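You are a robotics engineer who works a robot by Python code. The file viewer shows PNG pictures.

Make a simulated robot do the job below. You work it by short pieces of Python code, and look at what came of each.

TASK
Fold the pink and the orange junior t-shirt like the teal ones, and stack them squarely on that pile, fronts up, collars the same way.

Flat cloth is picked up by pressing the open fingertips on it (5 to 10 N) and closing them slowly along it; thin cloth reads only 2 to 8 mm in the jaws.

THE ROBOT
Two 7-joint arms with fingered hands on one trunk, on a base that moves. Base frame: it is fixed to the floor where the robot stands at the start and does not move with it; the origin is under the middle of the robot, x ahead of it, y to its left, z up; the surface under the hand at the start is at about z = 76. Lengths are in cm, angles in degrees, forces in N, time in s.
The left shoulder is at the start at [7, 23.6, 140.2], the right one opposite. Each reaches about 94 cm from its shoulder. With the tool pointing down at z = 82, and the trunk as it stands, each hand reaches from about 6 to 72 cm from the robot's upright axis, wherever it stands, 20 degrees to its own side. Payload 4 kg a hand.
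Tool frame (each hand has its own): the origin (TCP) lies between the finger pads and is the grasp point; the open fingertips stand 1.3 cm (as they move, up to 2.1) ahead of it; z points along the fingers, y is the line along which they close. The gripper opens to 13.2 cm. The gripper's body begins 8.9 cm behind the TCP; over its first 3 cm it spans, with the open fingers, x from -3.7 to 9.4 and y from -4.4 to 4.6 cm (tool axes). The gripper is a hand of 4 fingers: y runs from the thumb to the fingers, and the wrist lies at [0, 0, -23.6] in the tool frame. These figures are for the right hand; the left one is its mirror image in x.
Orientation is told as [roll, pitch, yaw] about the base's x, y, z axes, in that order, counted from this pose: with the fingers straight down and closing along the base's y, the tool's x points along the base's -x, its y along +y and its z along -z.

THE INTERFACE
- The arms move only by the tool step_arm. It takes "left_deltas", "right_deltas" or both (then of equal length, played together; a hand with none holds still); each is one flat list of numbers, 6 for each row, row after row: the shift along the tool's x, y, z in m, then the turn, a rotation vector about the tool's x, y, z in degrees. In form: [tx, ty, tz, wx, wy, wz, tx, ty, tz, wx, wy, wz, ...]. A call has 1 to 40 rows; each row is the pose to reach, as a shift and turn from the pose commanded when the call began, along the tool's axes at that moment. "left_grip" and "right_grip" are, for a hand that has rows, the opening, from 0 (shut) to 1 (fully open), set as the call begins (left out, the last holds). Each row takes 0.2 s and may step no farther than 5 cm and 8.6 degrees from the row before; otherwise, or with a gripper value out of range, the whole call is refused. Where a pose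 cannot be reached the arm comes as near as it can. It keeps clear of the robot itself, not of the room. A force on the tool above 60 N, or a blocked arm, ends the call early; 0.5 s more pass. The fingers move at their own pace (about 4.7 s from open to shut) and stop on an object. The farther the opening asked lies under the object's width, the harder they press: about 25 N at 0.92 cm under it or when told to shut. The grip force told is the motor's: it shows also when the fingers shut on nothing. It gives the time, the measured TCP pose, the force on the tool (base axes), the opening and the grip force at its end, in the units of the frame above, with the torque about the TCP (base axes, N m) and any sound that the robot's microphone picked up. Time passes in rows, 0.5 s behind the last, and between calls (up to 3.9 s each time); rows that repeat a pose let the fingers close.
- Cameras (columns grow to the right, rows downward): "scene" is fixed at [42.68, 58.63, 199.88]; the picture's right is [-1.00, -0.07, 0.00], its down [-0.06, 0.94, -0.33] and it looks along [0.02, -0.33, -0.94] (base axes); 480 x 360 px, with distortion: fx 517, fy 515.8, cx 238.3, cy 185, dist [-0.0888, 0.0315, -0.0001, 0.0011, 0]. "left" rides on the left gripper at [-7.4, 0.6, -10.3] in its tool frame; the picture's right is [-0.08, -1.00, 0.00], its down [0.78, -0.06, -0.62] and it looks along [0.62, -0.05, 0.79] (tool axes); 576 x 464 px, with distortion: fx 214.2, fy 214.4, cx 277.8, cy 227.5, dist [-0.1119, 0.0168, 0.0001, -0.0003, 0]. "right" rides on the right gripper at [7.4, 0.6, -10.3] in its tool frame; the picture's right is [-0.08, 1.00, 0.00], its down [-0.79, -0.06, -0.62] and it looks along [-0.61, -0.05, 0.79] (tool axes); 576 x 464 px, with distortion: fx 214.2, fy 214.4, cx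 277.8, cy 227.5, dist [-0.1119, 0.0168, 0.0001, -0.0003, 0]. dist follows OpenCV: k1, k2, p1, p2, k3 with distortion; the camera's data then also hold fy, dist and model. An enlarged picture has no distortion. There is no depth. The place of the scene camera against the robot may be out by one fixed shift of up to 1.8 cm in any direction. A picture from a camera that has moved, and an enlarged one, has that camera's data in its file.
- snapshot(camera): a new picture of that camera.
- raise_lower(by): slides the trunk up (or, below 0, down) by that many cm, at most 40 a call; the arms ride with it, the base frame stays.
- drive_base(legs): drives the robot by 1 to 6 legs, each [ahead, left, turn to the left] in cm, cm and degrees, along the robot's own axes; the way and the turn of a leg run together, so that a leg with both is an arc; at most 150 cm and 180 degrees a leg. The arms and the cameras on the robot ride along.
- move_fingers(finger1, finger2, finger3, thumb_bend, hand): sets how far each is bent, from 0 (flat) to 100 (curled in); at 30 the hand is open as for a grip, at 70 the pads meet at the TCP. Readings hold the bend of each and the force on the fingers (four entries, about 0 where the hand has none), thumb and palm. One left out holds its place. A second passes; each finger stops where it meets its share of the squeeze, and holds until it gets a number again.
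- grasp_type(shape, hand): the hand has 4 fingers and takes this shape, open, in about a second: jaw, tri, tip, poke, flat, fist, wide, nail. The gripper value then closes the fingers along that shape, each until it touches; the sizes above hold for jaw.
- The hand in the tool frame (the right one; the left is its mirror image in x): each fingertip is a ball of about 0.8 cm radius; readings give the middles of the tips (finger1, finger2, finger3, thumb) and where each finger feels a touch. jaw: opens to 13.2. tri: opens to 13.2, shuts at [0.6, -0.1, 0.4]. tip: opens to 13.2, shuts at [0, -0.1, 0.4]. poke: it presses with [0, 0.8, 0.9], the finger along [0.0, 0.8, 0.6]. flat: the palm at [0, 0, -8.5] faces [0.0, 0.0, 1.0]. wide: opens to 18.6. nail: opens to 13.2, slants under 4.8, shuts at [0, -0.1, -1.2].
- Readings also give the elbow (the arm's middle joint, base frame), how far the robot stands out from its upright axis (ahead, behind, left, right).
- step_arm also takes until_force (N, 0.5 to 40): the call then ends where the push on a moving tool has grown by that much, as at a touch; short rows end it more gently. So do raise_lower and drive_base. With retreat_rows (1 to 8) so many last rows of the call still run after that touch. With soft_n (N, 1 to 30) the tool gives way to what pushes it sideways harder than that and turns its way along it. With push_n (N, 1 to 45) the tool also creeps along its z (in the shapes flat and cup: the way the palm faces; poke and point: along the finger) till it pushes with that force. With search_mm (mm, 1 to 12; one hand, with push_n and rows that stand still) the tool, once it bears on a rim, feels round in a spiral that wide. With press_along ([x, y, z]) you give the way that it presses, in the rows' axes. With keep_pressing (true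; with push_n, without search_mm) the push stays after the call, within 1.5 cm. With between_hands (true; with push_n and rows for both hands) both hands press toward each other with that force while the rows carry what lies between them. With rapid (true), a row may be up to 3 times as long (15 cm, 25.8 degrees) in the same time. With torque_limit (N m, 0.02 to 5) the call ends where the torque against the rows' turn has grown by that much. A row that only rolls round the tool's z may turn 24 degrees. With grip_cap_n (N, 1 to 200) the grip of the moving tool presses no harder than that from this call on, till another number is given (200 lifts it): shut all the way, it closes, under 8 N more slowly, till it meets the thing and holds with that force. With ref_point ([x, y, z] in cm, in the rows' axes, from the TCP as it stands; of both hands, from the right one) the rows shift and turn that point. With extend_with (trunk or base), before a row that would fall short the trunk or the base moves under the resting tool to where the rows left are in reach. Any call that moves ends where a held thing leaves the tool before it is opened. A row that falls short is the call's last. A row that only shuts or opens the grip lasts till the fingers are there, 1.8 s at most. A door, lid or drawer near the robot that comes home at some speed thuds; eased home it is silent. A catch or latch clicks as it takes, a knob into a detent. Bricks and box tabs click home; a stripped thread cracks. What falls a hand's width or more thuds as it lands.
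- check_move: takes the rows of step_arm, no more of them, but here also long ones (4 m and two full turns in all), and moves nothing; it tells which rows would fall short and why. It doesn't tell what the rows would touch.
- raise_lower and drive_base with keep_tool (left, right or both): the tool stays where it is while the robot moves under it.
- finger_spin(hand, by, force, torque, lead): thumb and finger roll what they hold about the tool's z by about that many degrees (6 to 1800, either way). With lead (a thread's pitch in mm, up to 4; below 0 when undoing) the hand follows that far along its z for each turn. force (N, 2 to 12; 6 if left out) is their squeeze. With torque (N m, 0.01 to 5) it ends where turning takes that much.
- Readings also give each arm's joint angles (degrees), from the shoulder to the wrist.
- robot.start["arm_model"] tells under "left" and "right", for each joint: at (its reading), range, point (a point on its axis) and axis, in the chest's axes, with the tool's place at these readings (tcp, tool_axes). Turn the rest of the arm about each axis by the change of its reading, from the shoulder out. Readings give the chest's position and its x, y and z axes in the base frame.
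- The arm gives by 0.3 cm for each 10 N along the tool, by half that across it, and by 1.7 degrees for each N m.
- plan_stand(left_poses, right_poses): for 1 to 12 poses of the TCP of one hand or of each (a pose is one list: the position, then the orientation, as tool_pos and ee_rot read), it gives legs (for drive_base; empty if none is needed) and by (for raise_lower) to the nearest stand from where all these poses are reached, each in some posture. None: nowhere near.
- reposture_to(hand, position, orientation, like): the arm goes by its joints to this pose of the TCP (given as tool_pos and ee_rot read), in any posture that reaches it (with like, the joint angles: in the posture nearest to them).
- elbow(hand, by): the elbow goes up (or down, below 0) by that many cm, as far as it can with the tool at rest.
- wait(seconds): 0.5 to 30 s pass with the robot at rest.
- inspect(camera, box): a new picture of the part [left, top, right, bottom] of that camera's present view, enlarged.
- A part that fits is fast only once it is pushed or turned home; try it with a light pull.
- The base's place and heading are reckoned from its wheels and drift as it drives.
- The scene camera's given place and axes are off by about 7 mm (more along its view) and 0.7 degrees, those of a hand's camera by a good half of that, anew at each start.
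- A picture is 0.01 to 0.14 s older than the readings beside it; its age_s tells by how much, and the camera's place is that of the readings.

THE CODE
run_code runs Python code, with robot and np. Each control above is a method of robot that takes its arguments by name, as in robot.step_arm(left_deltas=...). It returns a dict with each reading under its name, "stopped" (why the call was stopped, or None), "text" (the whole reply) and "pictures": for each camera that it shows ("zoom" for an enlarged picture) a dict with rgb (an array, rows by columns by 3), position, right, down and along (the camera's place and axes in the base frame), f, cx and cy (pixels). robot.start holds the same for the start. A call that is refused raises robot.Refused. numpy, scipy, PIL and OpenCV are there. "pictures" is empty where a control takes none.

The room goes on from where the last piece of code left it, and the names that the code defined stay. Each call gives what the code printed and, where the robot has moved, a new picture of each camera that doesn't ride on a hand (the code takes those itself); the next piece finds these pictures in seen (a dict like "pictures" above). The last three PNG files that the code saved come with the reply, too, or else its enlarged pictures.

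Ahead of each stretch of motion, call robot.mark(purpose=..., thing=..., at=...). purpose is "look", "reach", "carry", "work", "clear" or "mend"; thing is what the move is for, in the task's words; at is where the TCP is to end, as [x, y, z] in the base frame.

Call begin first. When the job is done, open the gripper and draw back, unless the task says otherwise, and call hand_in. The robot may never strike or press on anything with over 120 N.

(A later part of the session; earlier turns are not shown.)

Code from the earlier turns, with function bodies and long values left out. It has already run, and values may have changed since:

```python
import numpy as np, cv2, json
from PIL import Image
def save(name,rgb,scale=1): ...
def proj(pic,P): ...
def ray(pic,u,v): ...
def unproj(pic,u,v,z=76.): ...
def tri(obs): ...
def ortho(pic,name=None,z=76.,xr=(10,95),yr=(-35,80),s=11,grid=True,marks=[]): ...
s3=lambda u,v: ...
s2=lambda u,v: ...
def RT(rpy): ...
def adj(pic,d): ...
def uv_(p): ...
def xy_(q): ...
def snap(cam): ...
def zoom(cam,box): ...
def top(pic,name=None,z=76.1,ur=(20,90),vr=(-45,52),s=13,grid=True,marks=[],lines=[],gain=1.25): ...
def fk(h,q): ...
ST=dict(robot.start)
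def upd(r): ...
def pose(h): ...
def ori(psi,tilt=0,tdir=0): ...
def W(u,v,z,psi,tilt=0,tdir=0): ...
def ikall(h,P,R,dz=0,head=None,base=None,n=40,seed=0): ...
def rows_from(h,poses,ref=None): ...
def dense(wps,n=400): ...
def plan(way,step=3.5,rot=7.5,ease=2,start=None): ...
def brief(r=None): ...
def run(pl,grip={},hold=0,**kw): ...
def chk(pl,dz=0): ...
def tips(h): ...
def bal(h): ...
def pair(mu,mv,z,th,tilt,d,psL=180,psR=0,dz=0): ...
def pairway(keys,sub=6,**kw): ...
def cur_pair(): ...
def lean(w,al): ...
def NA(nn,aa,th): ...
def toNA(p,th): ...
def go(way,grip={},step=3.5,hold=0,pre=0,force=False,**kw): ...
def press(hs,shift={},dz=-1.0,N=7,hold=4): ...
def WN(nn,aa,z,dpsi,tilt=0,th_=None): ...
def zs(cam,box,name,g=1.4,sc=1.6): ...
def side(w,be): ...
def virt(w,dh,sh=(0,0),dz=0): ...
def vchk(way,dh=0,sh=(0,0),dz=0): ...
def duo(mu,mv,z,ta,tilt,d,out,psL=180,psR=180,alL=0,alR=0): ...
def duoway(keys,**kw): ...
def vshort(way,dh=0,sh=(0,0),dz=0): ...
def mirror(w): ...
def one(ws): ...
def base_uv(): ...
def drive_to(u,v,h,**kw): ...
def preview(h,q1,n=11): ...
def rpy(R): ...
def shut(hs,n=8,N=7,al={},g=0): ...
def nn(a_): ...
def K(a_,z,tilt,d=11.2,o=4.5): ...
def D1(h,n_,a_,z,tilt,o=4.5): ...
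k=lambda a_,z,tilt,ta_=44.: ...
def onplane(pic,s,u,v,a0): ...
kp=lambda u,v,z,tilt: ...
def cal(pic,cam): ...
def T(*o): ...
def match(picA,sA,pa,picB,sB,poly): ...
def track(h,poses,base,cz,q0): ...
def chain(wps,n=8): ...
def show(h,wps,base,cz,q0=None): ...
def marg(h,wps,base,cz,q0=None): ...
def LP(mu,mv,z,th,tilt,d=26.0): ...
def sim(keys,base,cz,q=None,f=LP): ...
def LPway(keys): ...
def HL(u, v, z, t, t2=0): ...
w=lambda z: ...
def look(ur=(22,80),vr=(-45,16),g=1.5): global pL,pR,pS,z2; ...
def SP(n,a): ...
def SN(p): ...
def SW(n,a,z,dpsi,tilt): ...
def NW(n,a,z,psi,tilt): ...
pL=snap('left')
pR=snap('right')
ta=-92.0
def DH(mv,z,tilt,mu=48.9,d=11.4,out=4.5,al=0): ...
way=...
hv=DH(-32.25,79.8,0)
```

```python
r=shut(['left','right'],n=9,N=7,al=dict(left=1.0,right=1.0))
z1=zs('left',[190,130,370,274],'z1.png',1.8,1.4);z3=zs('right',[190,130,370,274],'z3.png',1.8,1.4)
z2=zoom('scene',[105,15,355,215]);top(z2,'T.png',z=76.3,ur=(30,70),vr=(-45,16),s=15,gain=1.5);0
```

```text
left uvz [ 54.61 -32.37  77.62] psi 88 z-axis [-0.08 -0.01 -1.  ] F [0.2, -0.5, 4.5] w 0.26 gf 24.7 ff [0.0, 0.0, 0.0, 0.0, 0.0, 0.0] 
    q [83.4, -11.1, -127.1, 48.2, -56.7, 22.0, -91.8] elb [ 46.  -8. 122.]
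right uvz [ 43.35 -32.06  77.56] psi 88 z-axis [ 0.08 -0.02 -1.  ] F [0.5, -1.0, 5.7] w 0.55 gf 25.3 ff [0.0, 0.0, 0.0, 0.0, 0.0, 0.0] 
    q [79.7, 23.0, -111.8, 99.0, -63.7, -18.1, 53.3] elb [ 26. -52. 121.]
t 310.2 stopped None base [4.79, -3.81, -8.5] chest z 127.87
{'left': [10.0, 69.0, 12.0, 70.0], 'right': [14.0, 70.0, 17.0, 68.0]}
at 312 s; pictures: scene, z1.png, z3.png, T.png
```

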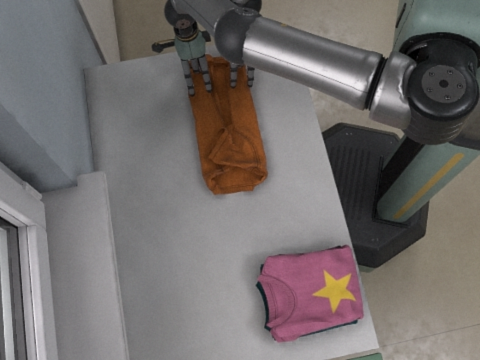

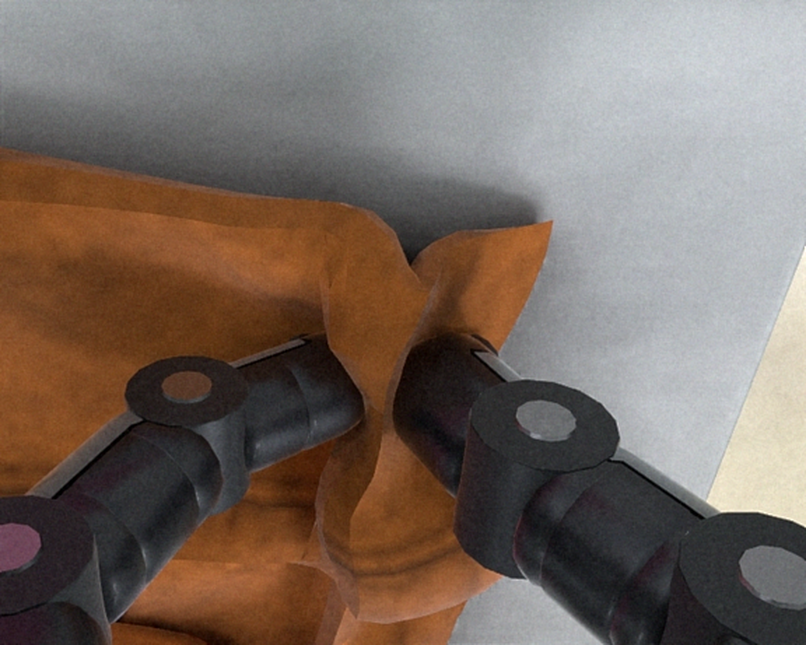

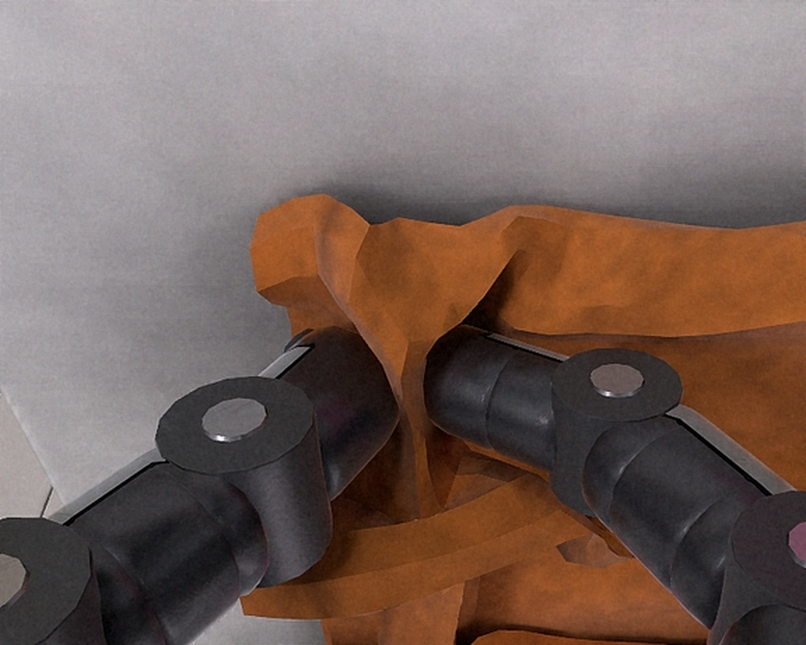

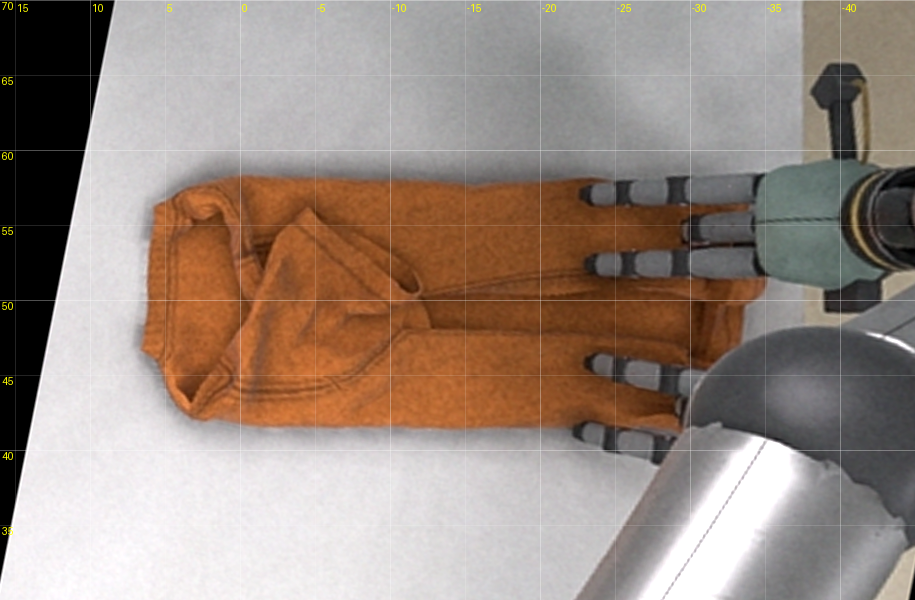

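```python
ta=-91.5
def DW(keys):
    way=dict(left=[],right=[])
    for k in keys:
        p=DH(*k,d=11.3)
        for h in way: way[h].append(p[h])
    return way
robot.mark(purpose='work',thing='orange t-shirt',at=list(DH(-0.7,81.5,22,49.9)['left'][0]))
r=go(DW([(-31,82,4,49.05),(-27.5,87.5,8,49.2),(-23,90.7,12,49.4)]),step=2.2)
look();print(ST['left_grip_width'],ST['right_grip_width'])
```

```text
left uvz [ 55.01 -22.95  90.51] psi 89 z-axis [-0.08 -0.21 -0.98] F [-0.6, 0.0, -0.7] w 0.23 gf 24.8 ff [0.0, 0.1, 0.0, 0.0, 0.1, 0.1] 
    q [98.6, 22.1, -114.7, 94.4, -55.6, 9.6, -84.5] elb [ 54.  10. 132.]
right uvz [ 43.66 -22.76  90.48] psi 89 z-axis [ 0.07 -0.21 -0.98] F [-0.1, -0.1, -0.3] w 0.55 gf 24.8 ff [0.1, 0.0, 0.1, 0.1, 0.0, 0.0] 
    q [104.9, -1.9, -117.6, 107.1, -70.5, 0.5, 83.7] elb [ 33. -39. 135.]
t 315.2 stopped None base [4.79, -3.81, -8.5] chest z 127.8
0.23 0.55
at 316 s; pictures: scene, T.png, L.png, R.png
```

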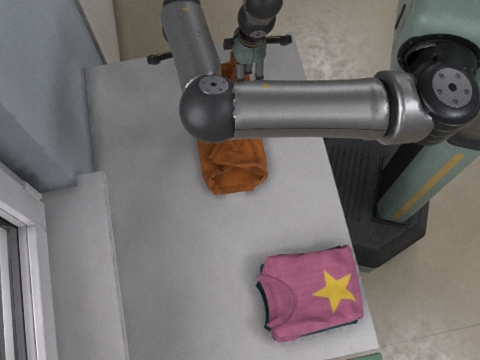

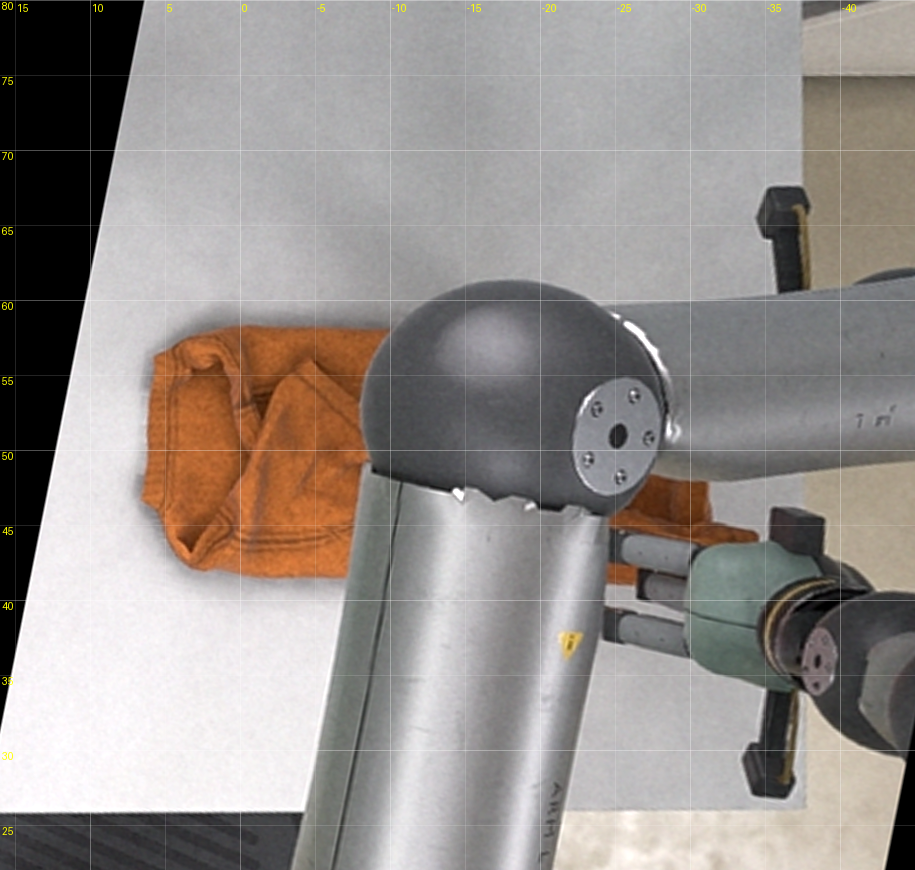

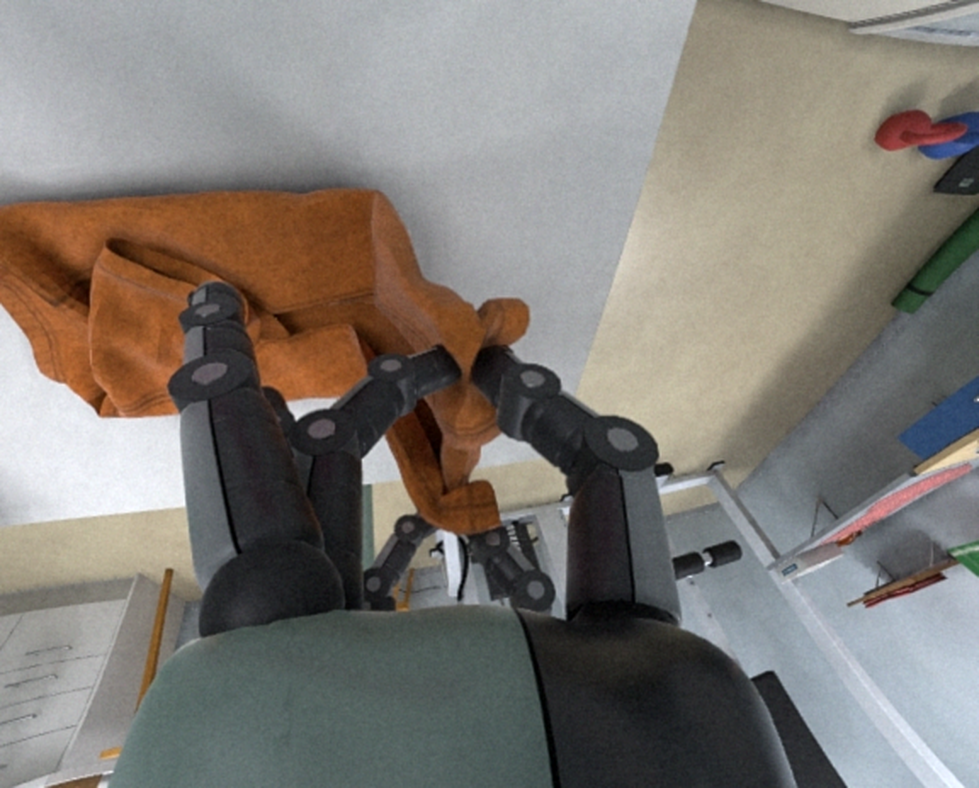

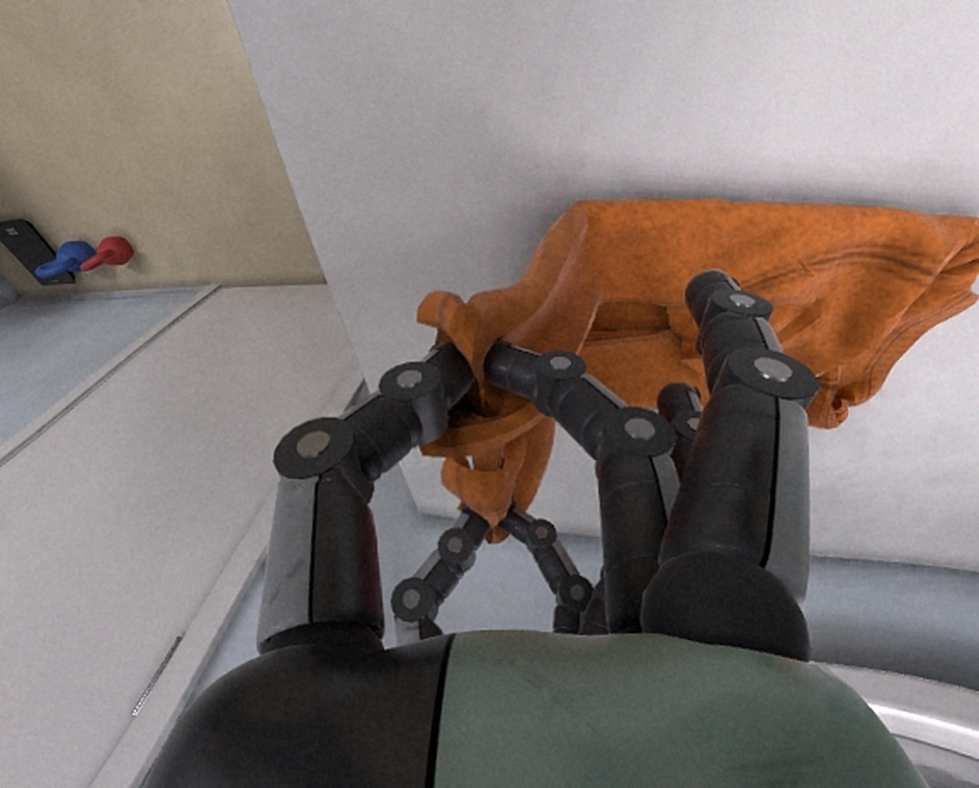

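```python
b=base_uv();r=drive_to(b[0]+.4,b[1]+17,b[2])
look();top(pL,'T1.png',z=76.8,ur=(34,64),vr=(-25,15),s=22,gain=1.6);top(pR,'T2.png',z=76.8,ur=(34,64),vr=(-25,15),s=22,gain=1.6);Image.open('T.png').save('T3.png')
```

```text
leg [-6.4 15.7  0. ] base uvh [  4.2   12.89 -23.6 ]
left uvz [55.52 -5.05 90.51] psi 89 z-axis [-0.08 -0.21 -0.97] F [-0.8, -0.2, -0.5] w 0.23 gf 25.2 ff [0.0, 0.0, 0.0, 0.1, 0.0, 0.1] 
    q [98.6, 22.1, -114.7, 94.4, -55.5, 9.6, -84.5] elb [ 54.  28. 132.]
right uvz [44.13 -4.87 90.5 ] psi 89 z-axis [ 0.08 -0.21 -0.97] F [0.1, 0.2, -0.1] w 0.55 gf 24.8 ff [0.0, 0.0, 0.0, 0.0, 0.0, 0.1] 
    q [104.9, -1.9, -117.7, 107.1, -70.5, 0.5, 83.7] elb [ 34. -22. 135.]
t 318.0 stopped None base [0.72, 13.54, -8.6] chest z 127.8
at 318 s; pictures: scene, T1.png, T2.png, T3.png
```

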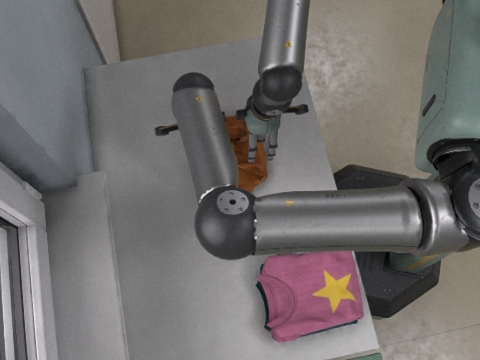

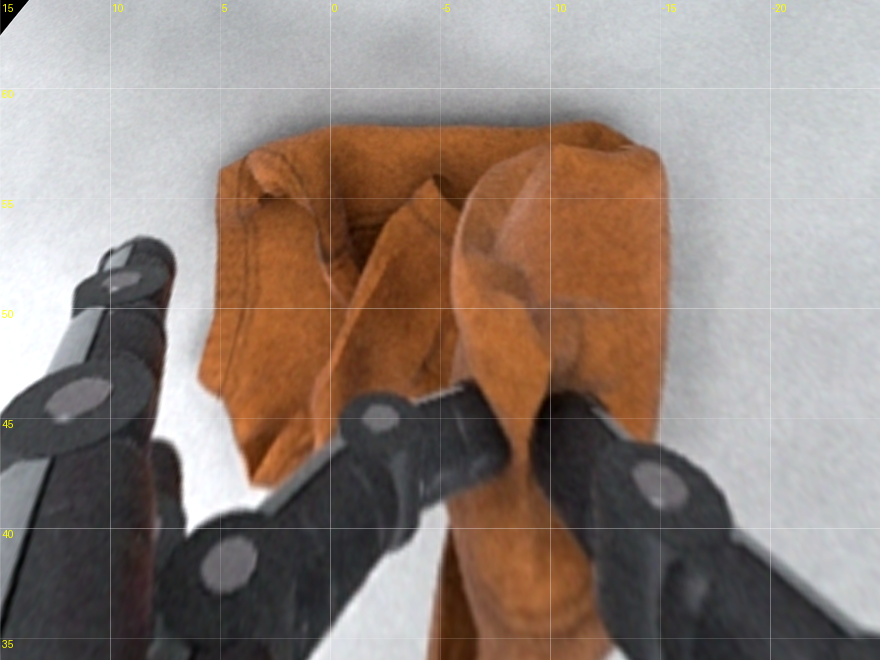

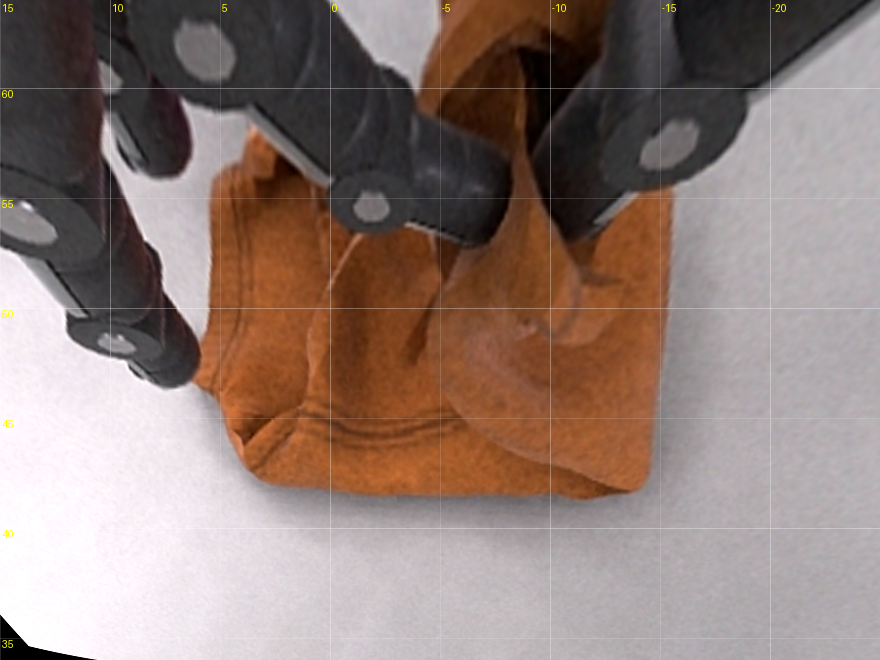

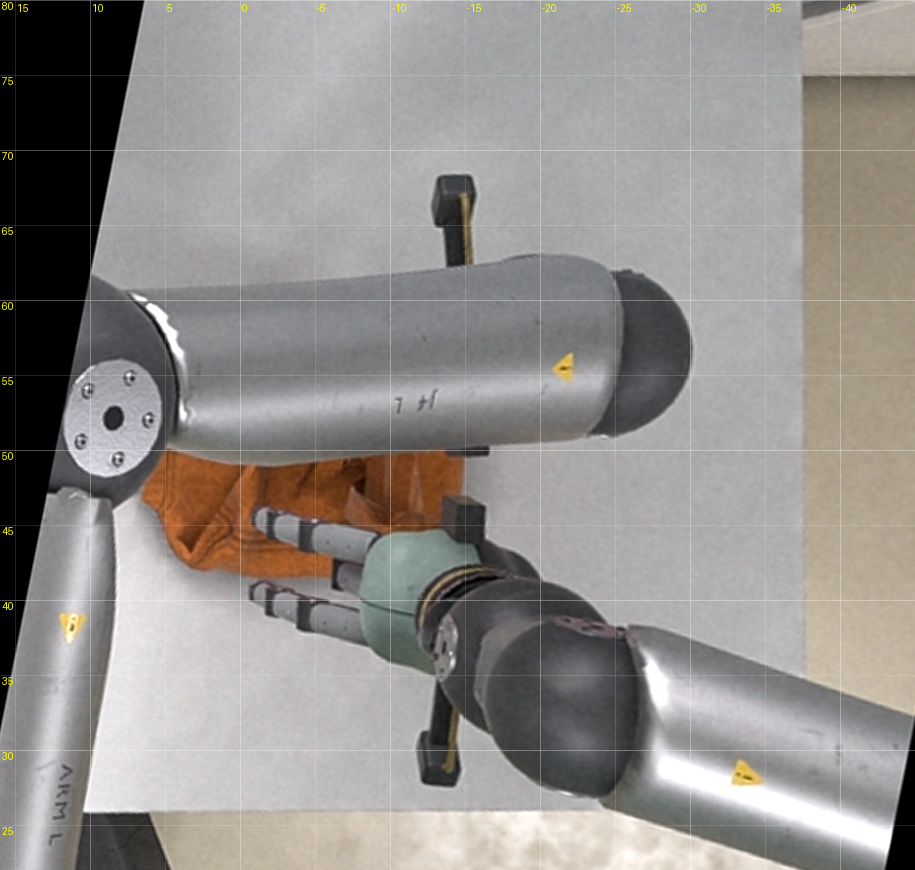

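```python
ta=-90.5
r=go(DW([(-3,87,16,49.85),(-1.2,82.3,21,49.9)]),step=2.0)
look();top(pL,'T1.png',z=77.3,ur=(34,64),vr=(-25,15),s=22,gain=1.6);top(pR,'T2.png',z=77.3,ur=(34,64),vr=(-25,15),s=22,gain=1.6);Image.open('T.png').save('T3.png');print(tips('left'))
```

```text
left uvz [55.57 -1.44 82.31] psi 90 z-axis [-0.08 -0.36 -0.93] F [-0.9, -0.1, -0.9] w 0.23 gf 24.9 ff [0.1, 0.1, 0.1, 0.0, 0.1, 0.0] 
    q [88.2, 32.8, -117.9, 97.9, -40.7, 0.3, -94.6] elb [ 55.  34. 125.]
right uvz [44.26 -1.16 82.31] psi 90 z-axis [ 0.08 -0.35 -0.93] F [-0.2, 0.0, 0.0] w 0.57 gf 25.5 ff [0.1, 0.0, 0.0, 0.0, 0.1, 0.0] 
    q [94.3, -18.5, -125.3, 91.2, -73.6, -3.0, 85.6] elb [ 36. -12. 128.]
t 320.7 stopped None base [0.73, 13.53, -8.6] chest z 127.8
[array([57.95,  6.58, 79.03]), array([55.59, -0.63, 81.6 ]), array([53.32,  6.3 , 79.28]), array([55.52, -2.45, 82.28])]
at 322 s; pictures: scene, T1.png, T2.png, T3.png
```

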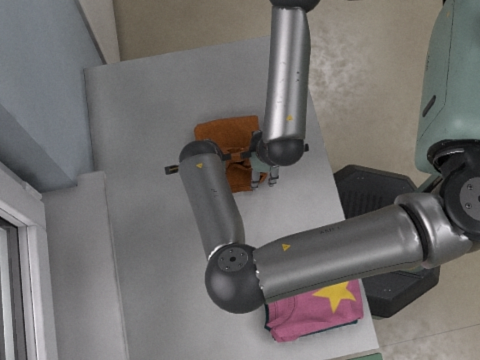

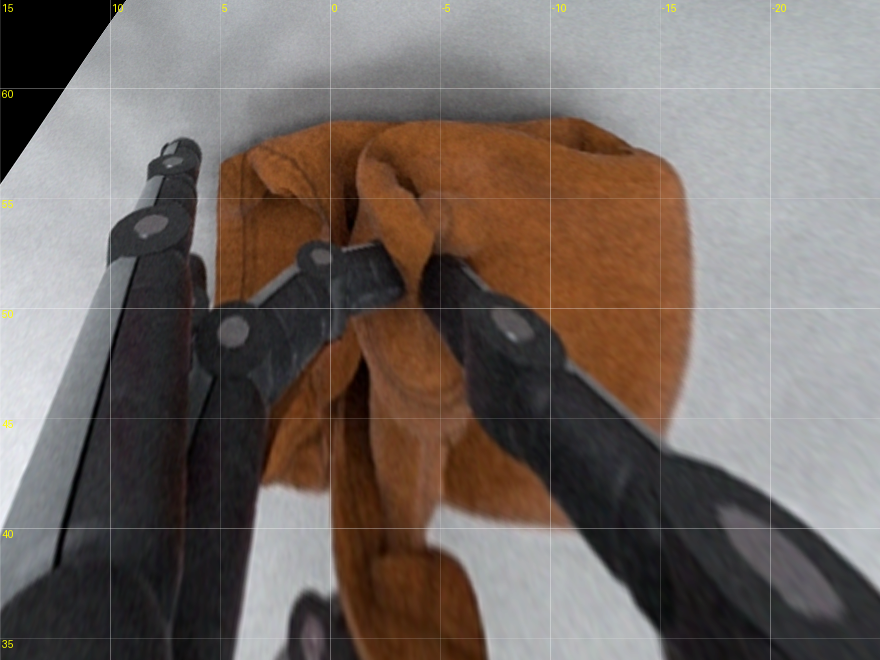

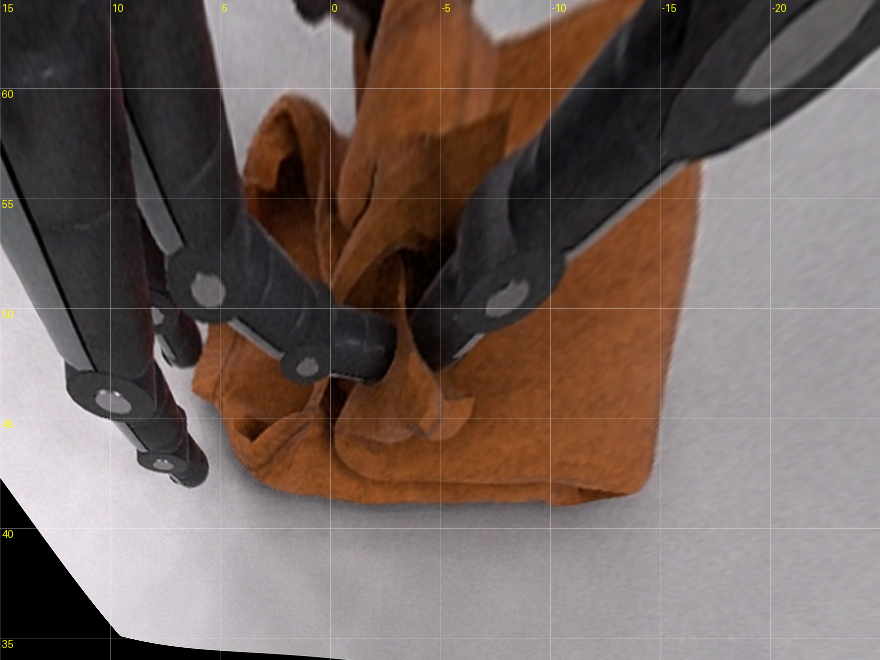

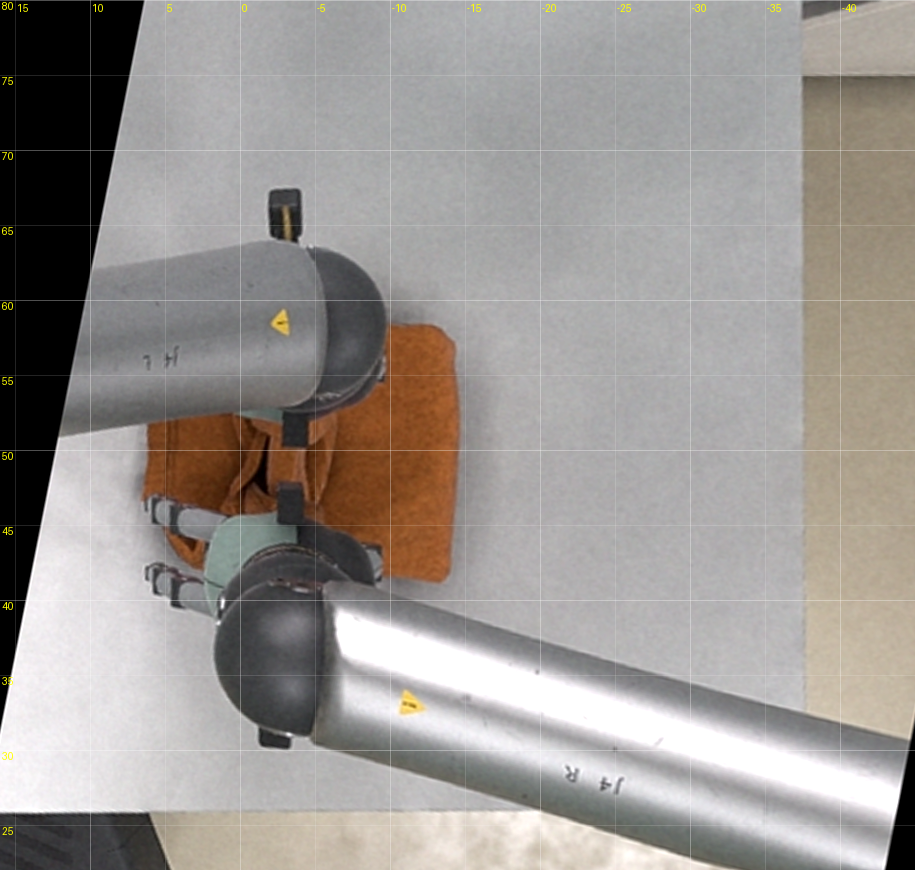

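```python
robot.mark(purpose='mend',thing='orange t-shirt',at=list(DH(-7.5,87.5,16,49.9)['left'][0]))
r=go(DW([(-6,88,17,49.9),(-12,92.5,12,49.9),(-17.3,92,8,49.8),(-14,91,11,49.8),(-8,87.8,16,49.9)]),step=2.4)
look();top(pL,'T1.png',z=78.3,ur=(34,64),vr=(-25,15),s=22,gain=1.6);top(pR,'T2.png',z=78.3,ur=(34,64),vr=(-25,15),s=22,gain=1.6);Image.open('T.png').save('T3.png')
```

```text
left uvz [55.44 -8.05 87.74] psi 90 z-axis [-0.08 -0.27 -0.96] F [-1.0, -0.2, -0.7] w 0.21 gf 24.6 ff [0.1, 0.0, 0.1, 0.0, 0.1, 0.0] 
    q [94.2, 20.0, -114.6, 90.6, -50.8, 7.0, -85.6] elb [ 55.  27. 129.]
right uvz [44.22 -7.96 87.77] psi 89 z-axis [ 0.07 -0.28 -0.96] F [-0.4, 0.0, 0.2] w 0.57 gf 25.5 ff [0.0, 0.0, 0.1, 0.0, 0.0, 0.0] 
    q [102.3, -2.4, -121.8, 104.8, -71.2, -2.6, 81.3] elb [ 34. -21. 134.]
t 325.4 stopped None base [0.73, 13.53, -8.6] chest z 127.82
at 326 s; pictures: scene, T1.png, T2.png, T3.png
```

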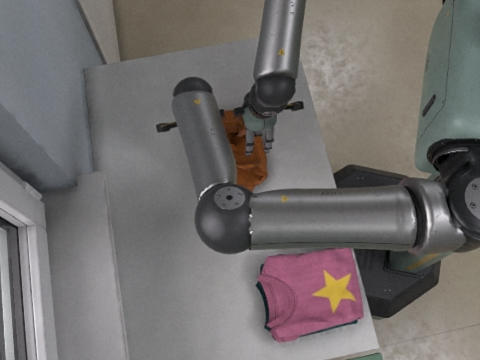

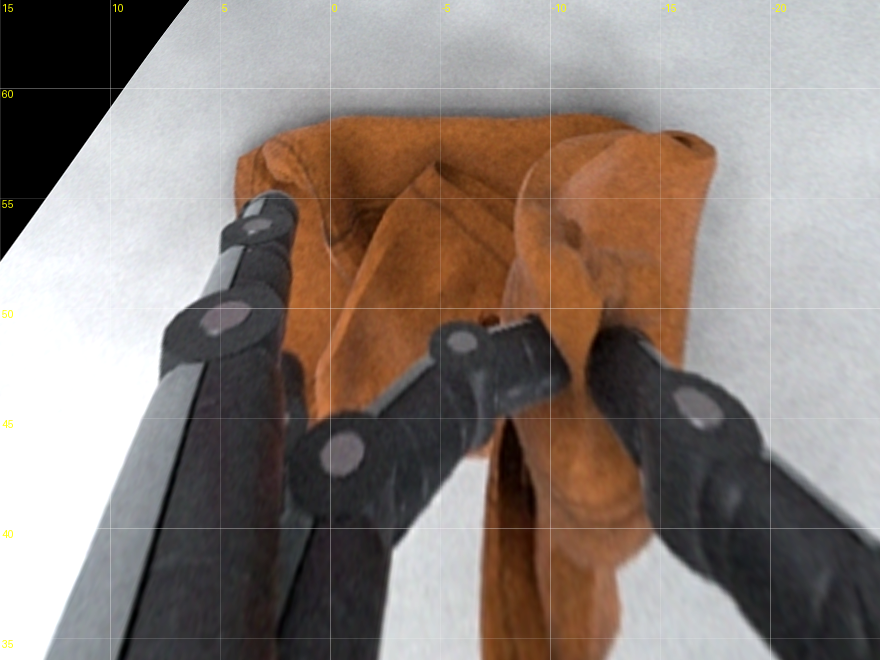

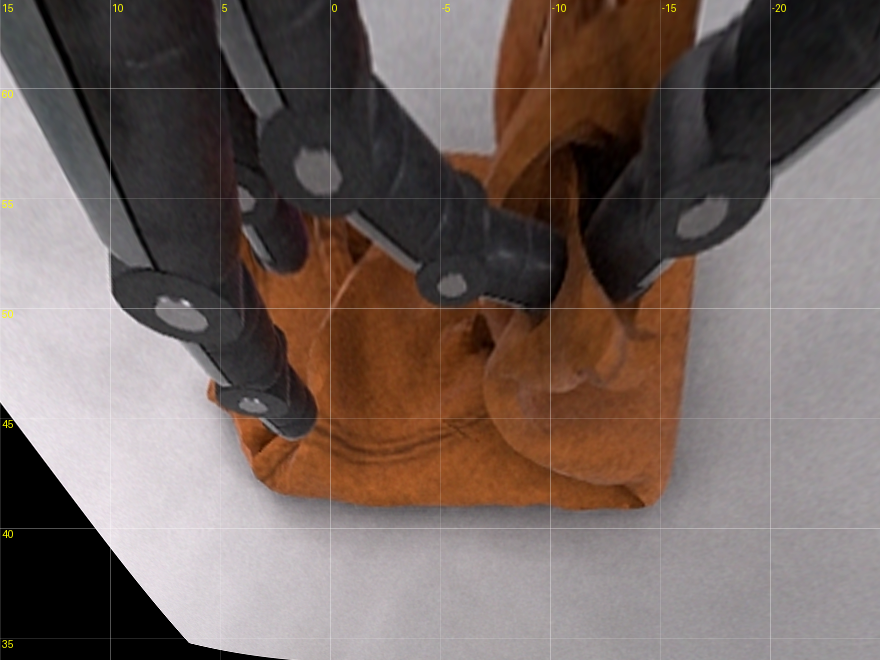

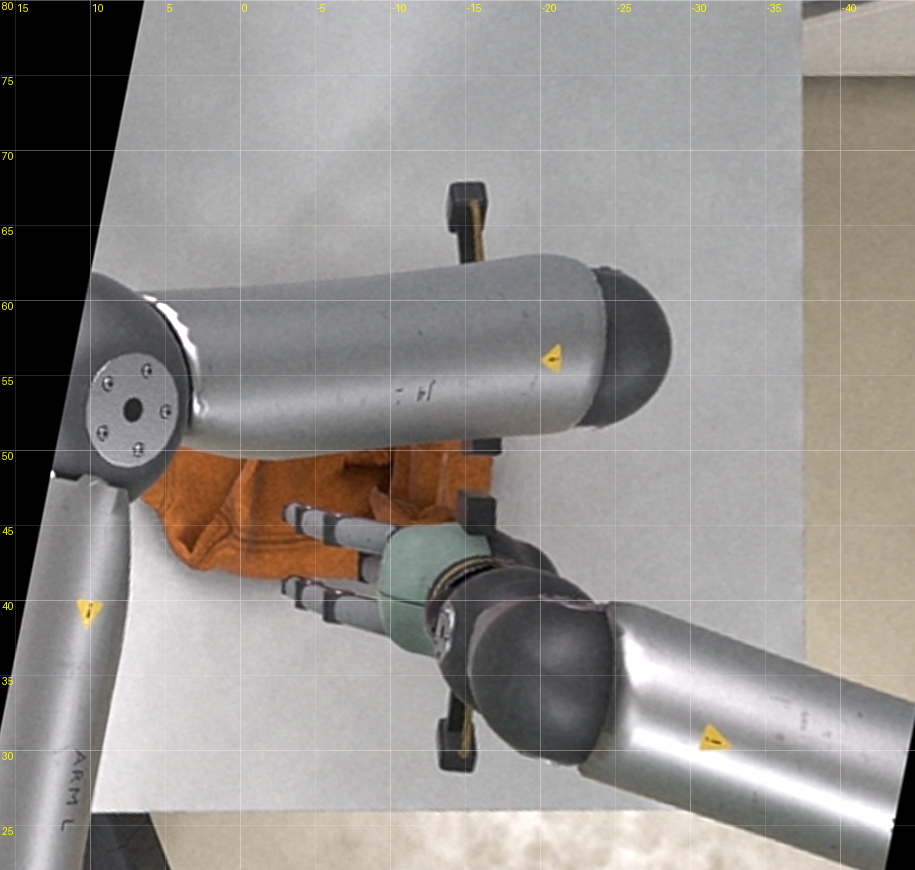

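```python
robot.mark(purpose='work',thing='orange t-shirt',at=list(DH(-1.8,82,21,49.9)['left'][0]))
ta=-87.5;w1=DW([(-4.7,85,19,49.9)]);ta=-85;w2=DW([(-1.8,82,21,49.9)])
r=go({h:w1[h]+w2[h] for h in w1},step=2.0)
look();top(pL,'T1.png',z=78.0,ur=(34,64),vr=(-25,15),s=22,gain=1.6);top(pR,'T2.png',z=78.0,ur=(34,64),vr=(-25,15),s=22,gain=1.6);top(z2,'T3.png',z=78,ur=(34,64),vr=(-25,15),s=22,gain=1.5);print(tips('left'))
```

```text
left uvz [55.55 -1.31 81.94] psi 95 z-axis [-0.05 -0.36 -0.93] F [-0.9, -0.3, -0.9] w 0.21 gf 25.0 ff [0.0, 0.1, 0.1, 0.1, 0.0, 0.0] 
    q [87.2, 33.3, -117.6, 99.1, -40.3, -3.2, -89.7] elb [ 55.  35. 125.]
right uvz [44.33 -2.31 81.99] psi 95 z-axis [ 0.11 -0.35 -0.93] F [-0.2, -0.1, 0.0] w 0.57 gf 24.9 ff [0.1, 0.0, 0.0, 0.1, 0.0, 0.1] 
    q [94.7, -17.3, -126.9, 93.7, -71.8, -5.9, 81.6] elb [ 36. -13. 129.]
t 328.5 stopped None base [0.73, 13.53, -8.6] chest z 127.99
[array([57.19,  6.9 , 78.68]), array([55.5 , -0.55, 81.16]), array([52.61,  6.19, 78.92]), array([55.6 , -2.32, 81.91])]
at 329 s; pictures: scene, T1.png, T2.png, T3.png
```

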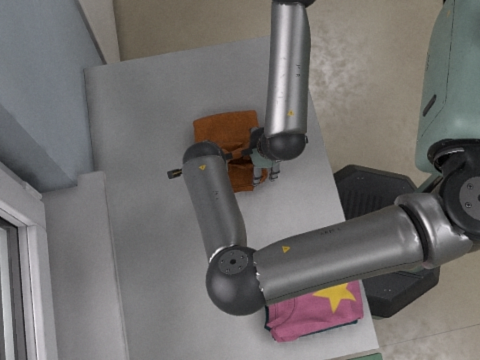

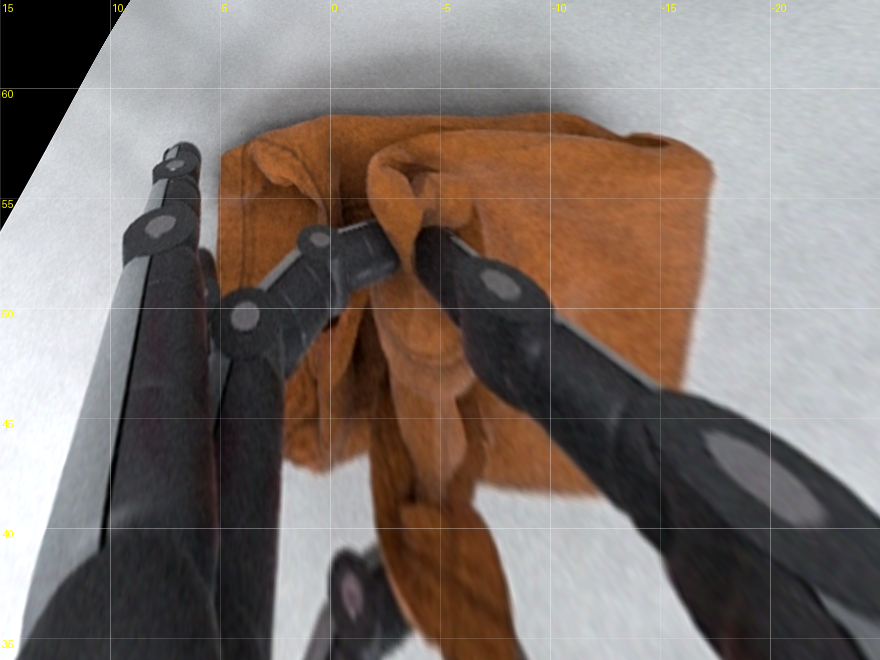

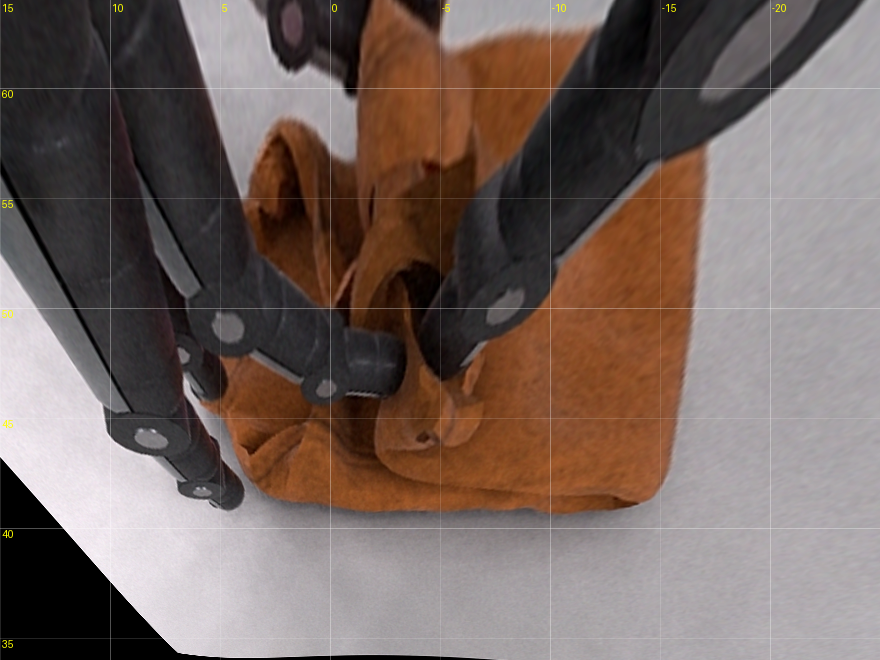

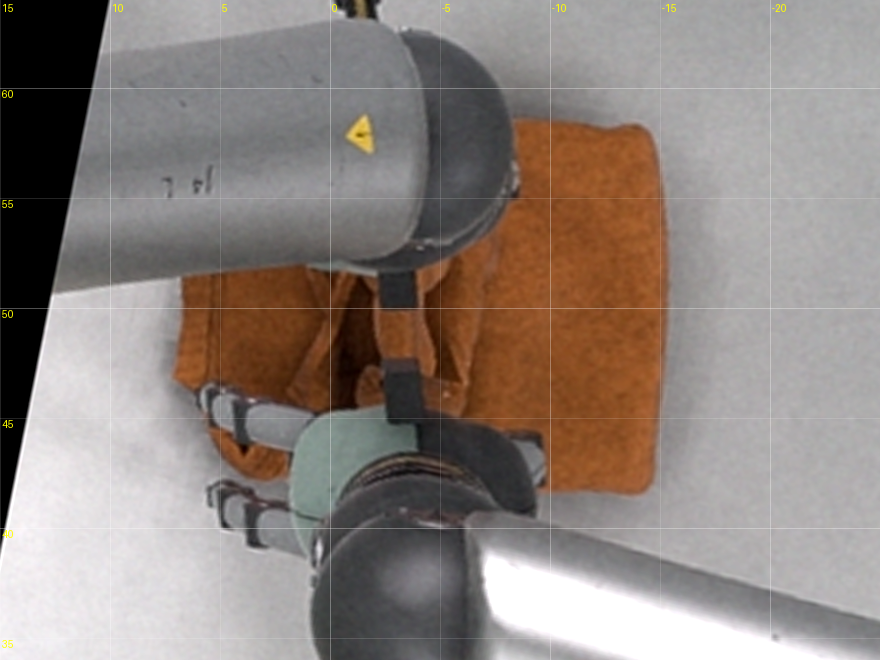

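```python
robot.mark(purpose='clear',thing='orange t-shirt',at=list(DH(-1.3,81.4,3,49.9)['left'][0]))
ta=-87
r=go(DW([(-1.3,81.4,3,49.9)]),grip=dict(left=.33,right=.33),pre=4,step=1.6,hold=1)
look();top(z2,'T.png',z=79,ur=(34,64),vr=(-25,15),s=22,gain=1.5);Image.open('L.png').save('L2.png');Image.open('R.png').save('R2.png');print(tips('left'),tips('right'))
```

```text
left uvz [55.57 -0.98 81.43] psi 93 z-axis [-0.08 -0.06 -1.  ] F [-0.2, 0.3, 0.1] w 4.39 gf 0.0 ff [0.1, 0.0, 0.1, 0.1, 0.1, 0.0] 
    q [90.5, 18.4, -119.2, 87.4, -57.3, 5.8, -84.0] elb [ 54.  26. 127.]
right uvz [44.25 -1.62 81.48] psi 93 z-axis [ 0.08 -0.05 -1.  ] F [-0.2, 0.0, 0.0] w 4.47 gf 0.0 ff [0.0, 0.0, 0.0, 0.1, 0.1, 0.0] 
    q [92.0, 0.0, -120.5, 100.7, -61.2, -8.9, 72.6] elb [ 34. -23. 127.]
t 332.2 stopped None base [0.73, 13.53, -8.6] chest z 127.69
[array([57.35,  9.42, 81.85]), array([55.36,  2.01, 80.71]), array([52.82,  9.15, 82.15]), array([55.61, -4.17, 81.28])] [array([41.31,  8.49, 81.9 ]), array([44.13,  1.42, 80.8 ]), array([45.87,  8.73, 82.31]), array([44.48, -4.84, 81.17])]
at 332 s; pictures: scene, T.png, L2.png, R2.png
```

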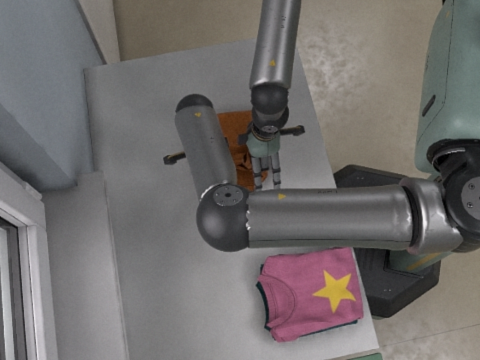

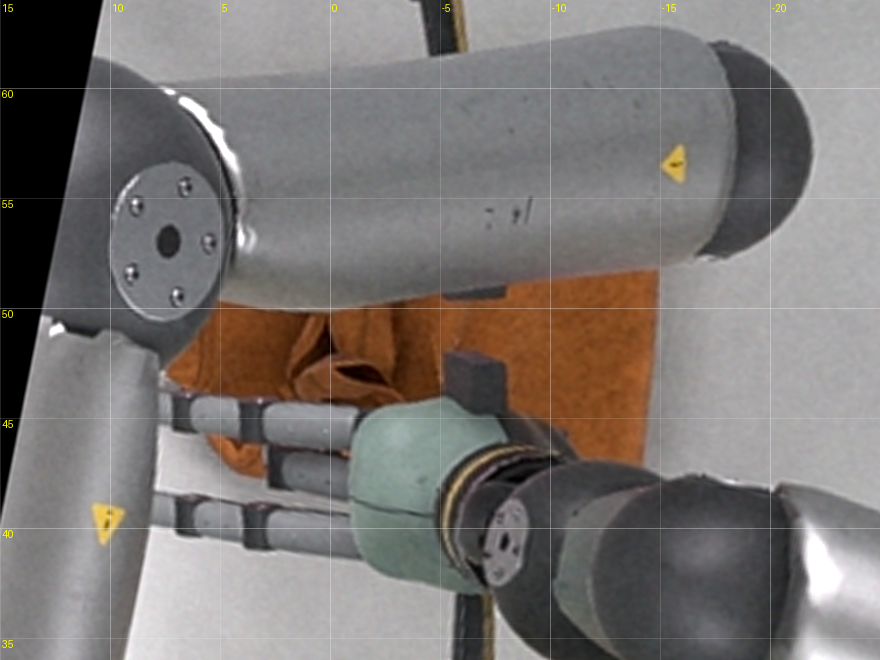

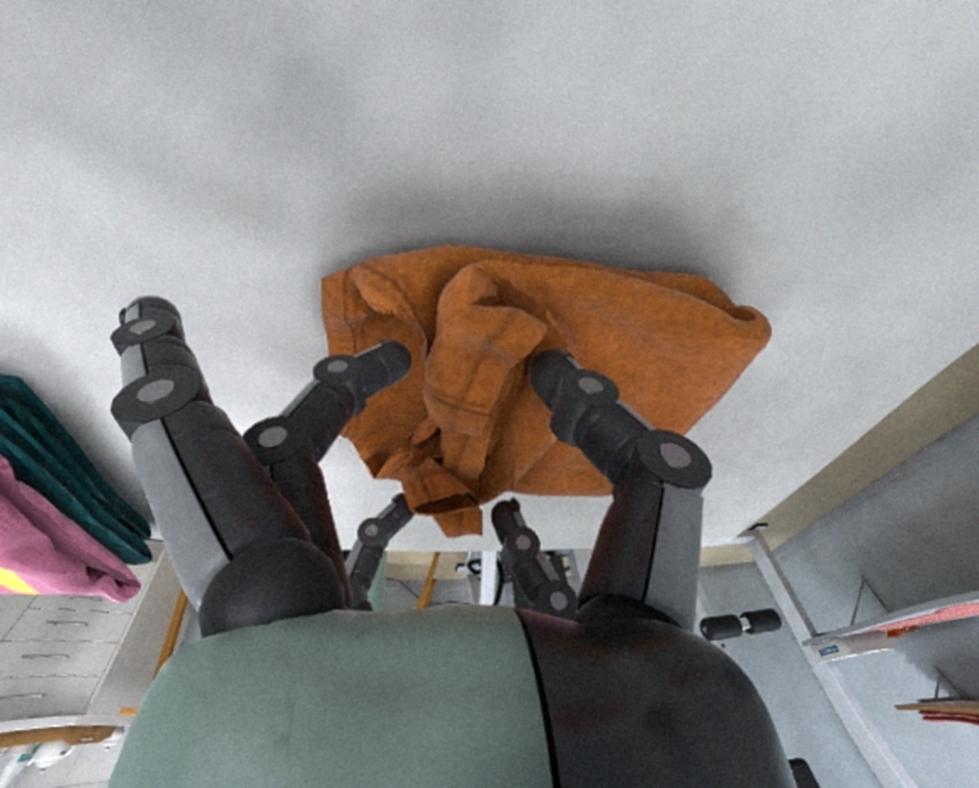

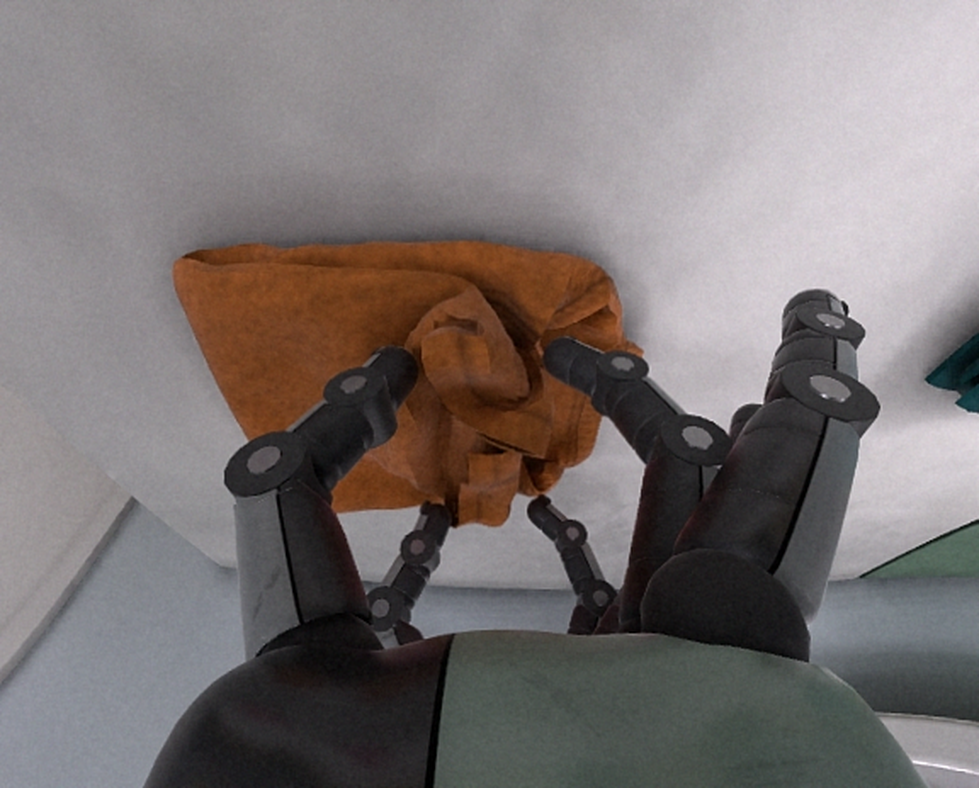

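```python
z1=zs('left',[215,135,375,325],'z1.png',1.9,1.9);z3=zs('right',[200,135,360,325],'z3.png',1.9,1.9);print(uv_(pL['position']),uv_(pR['position']))
```

```text
[63.98  0.41 91.29] [35.8  -1.15 91.21]
at 332 s; pictures: z1.png, z3.png
```

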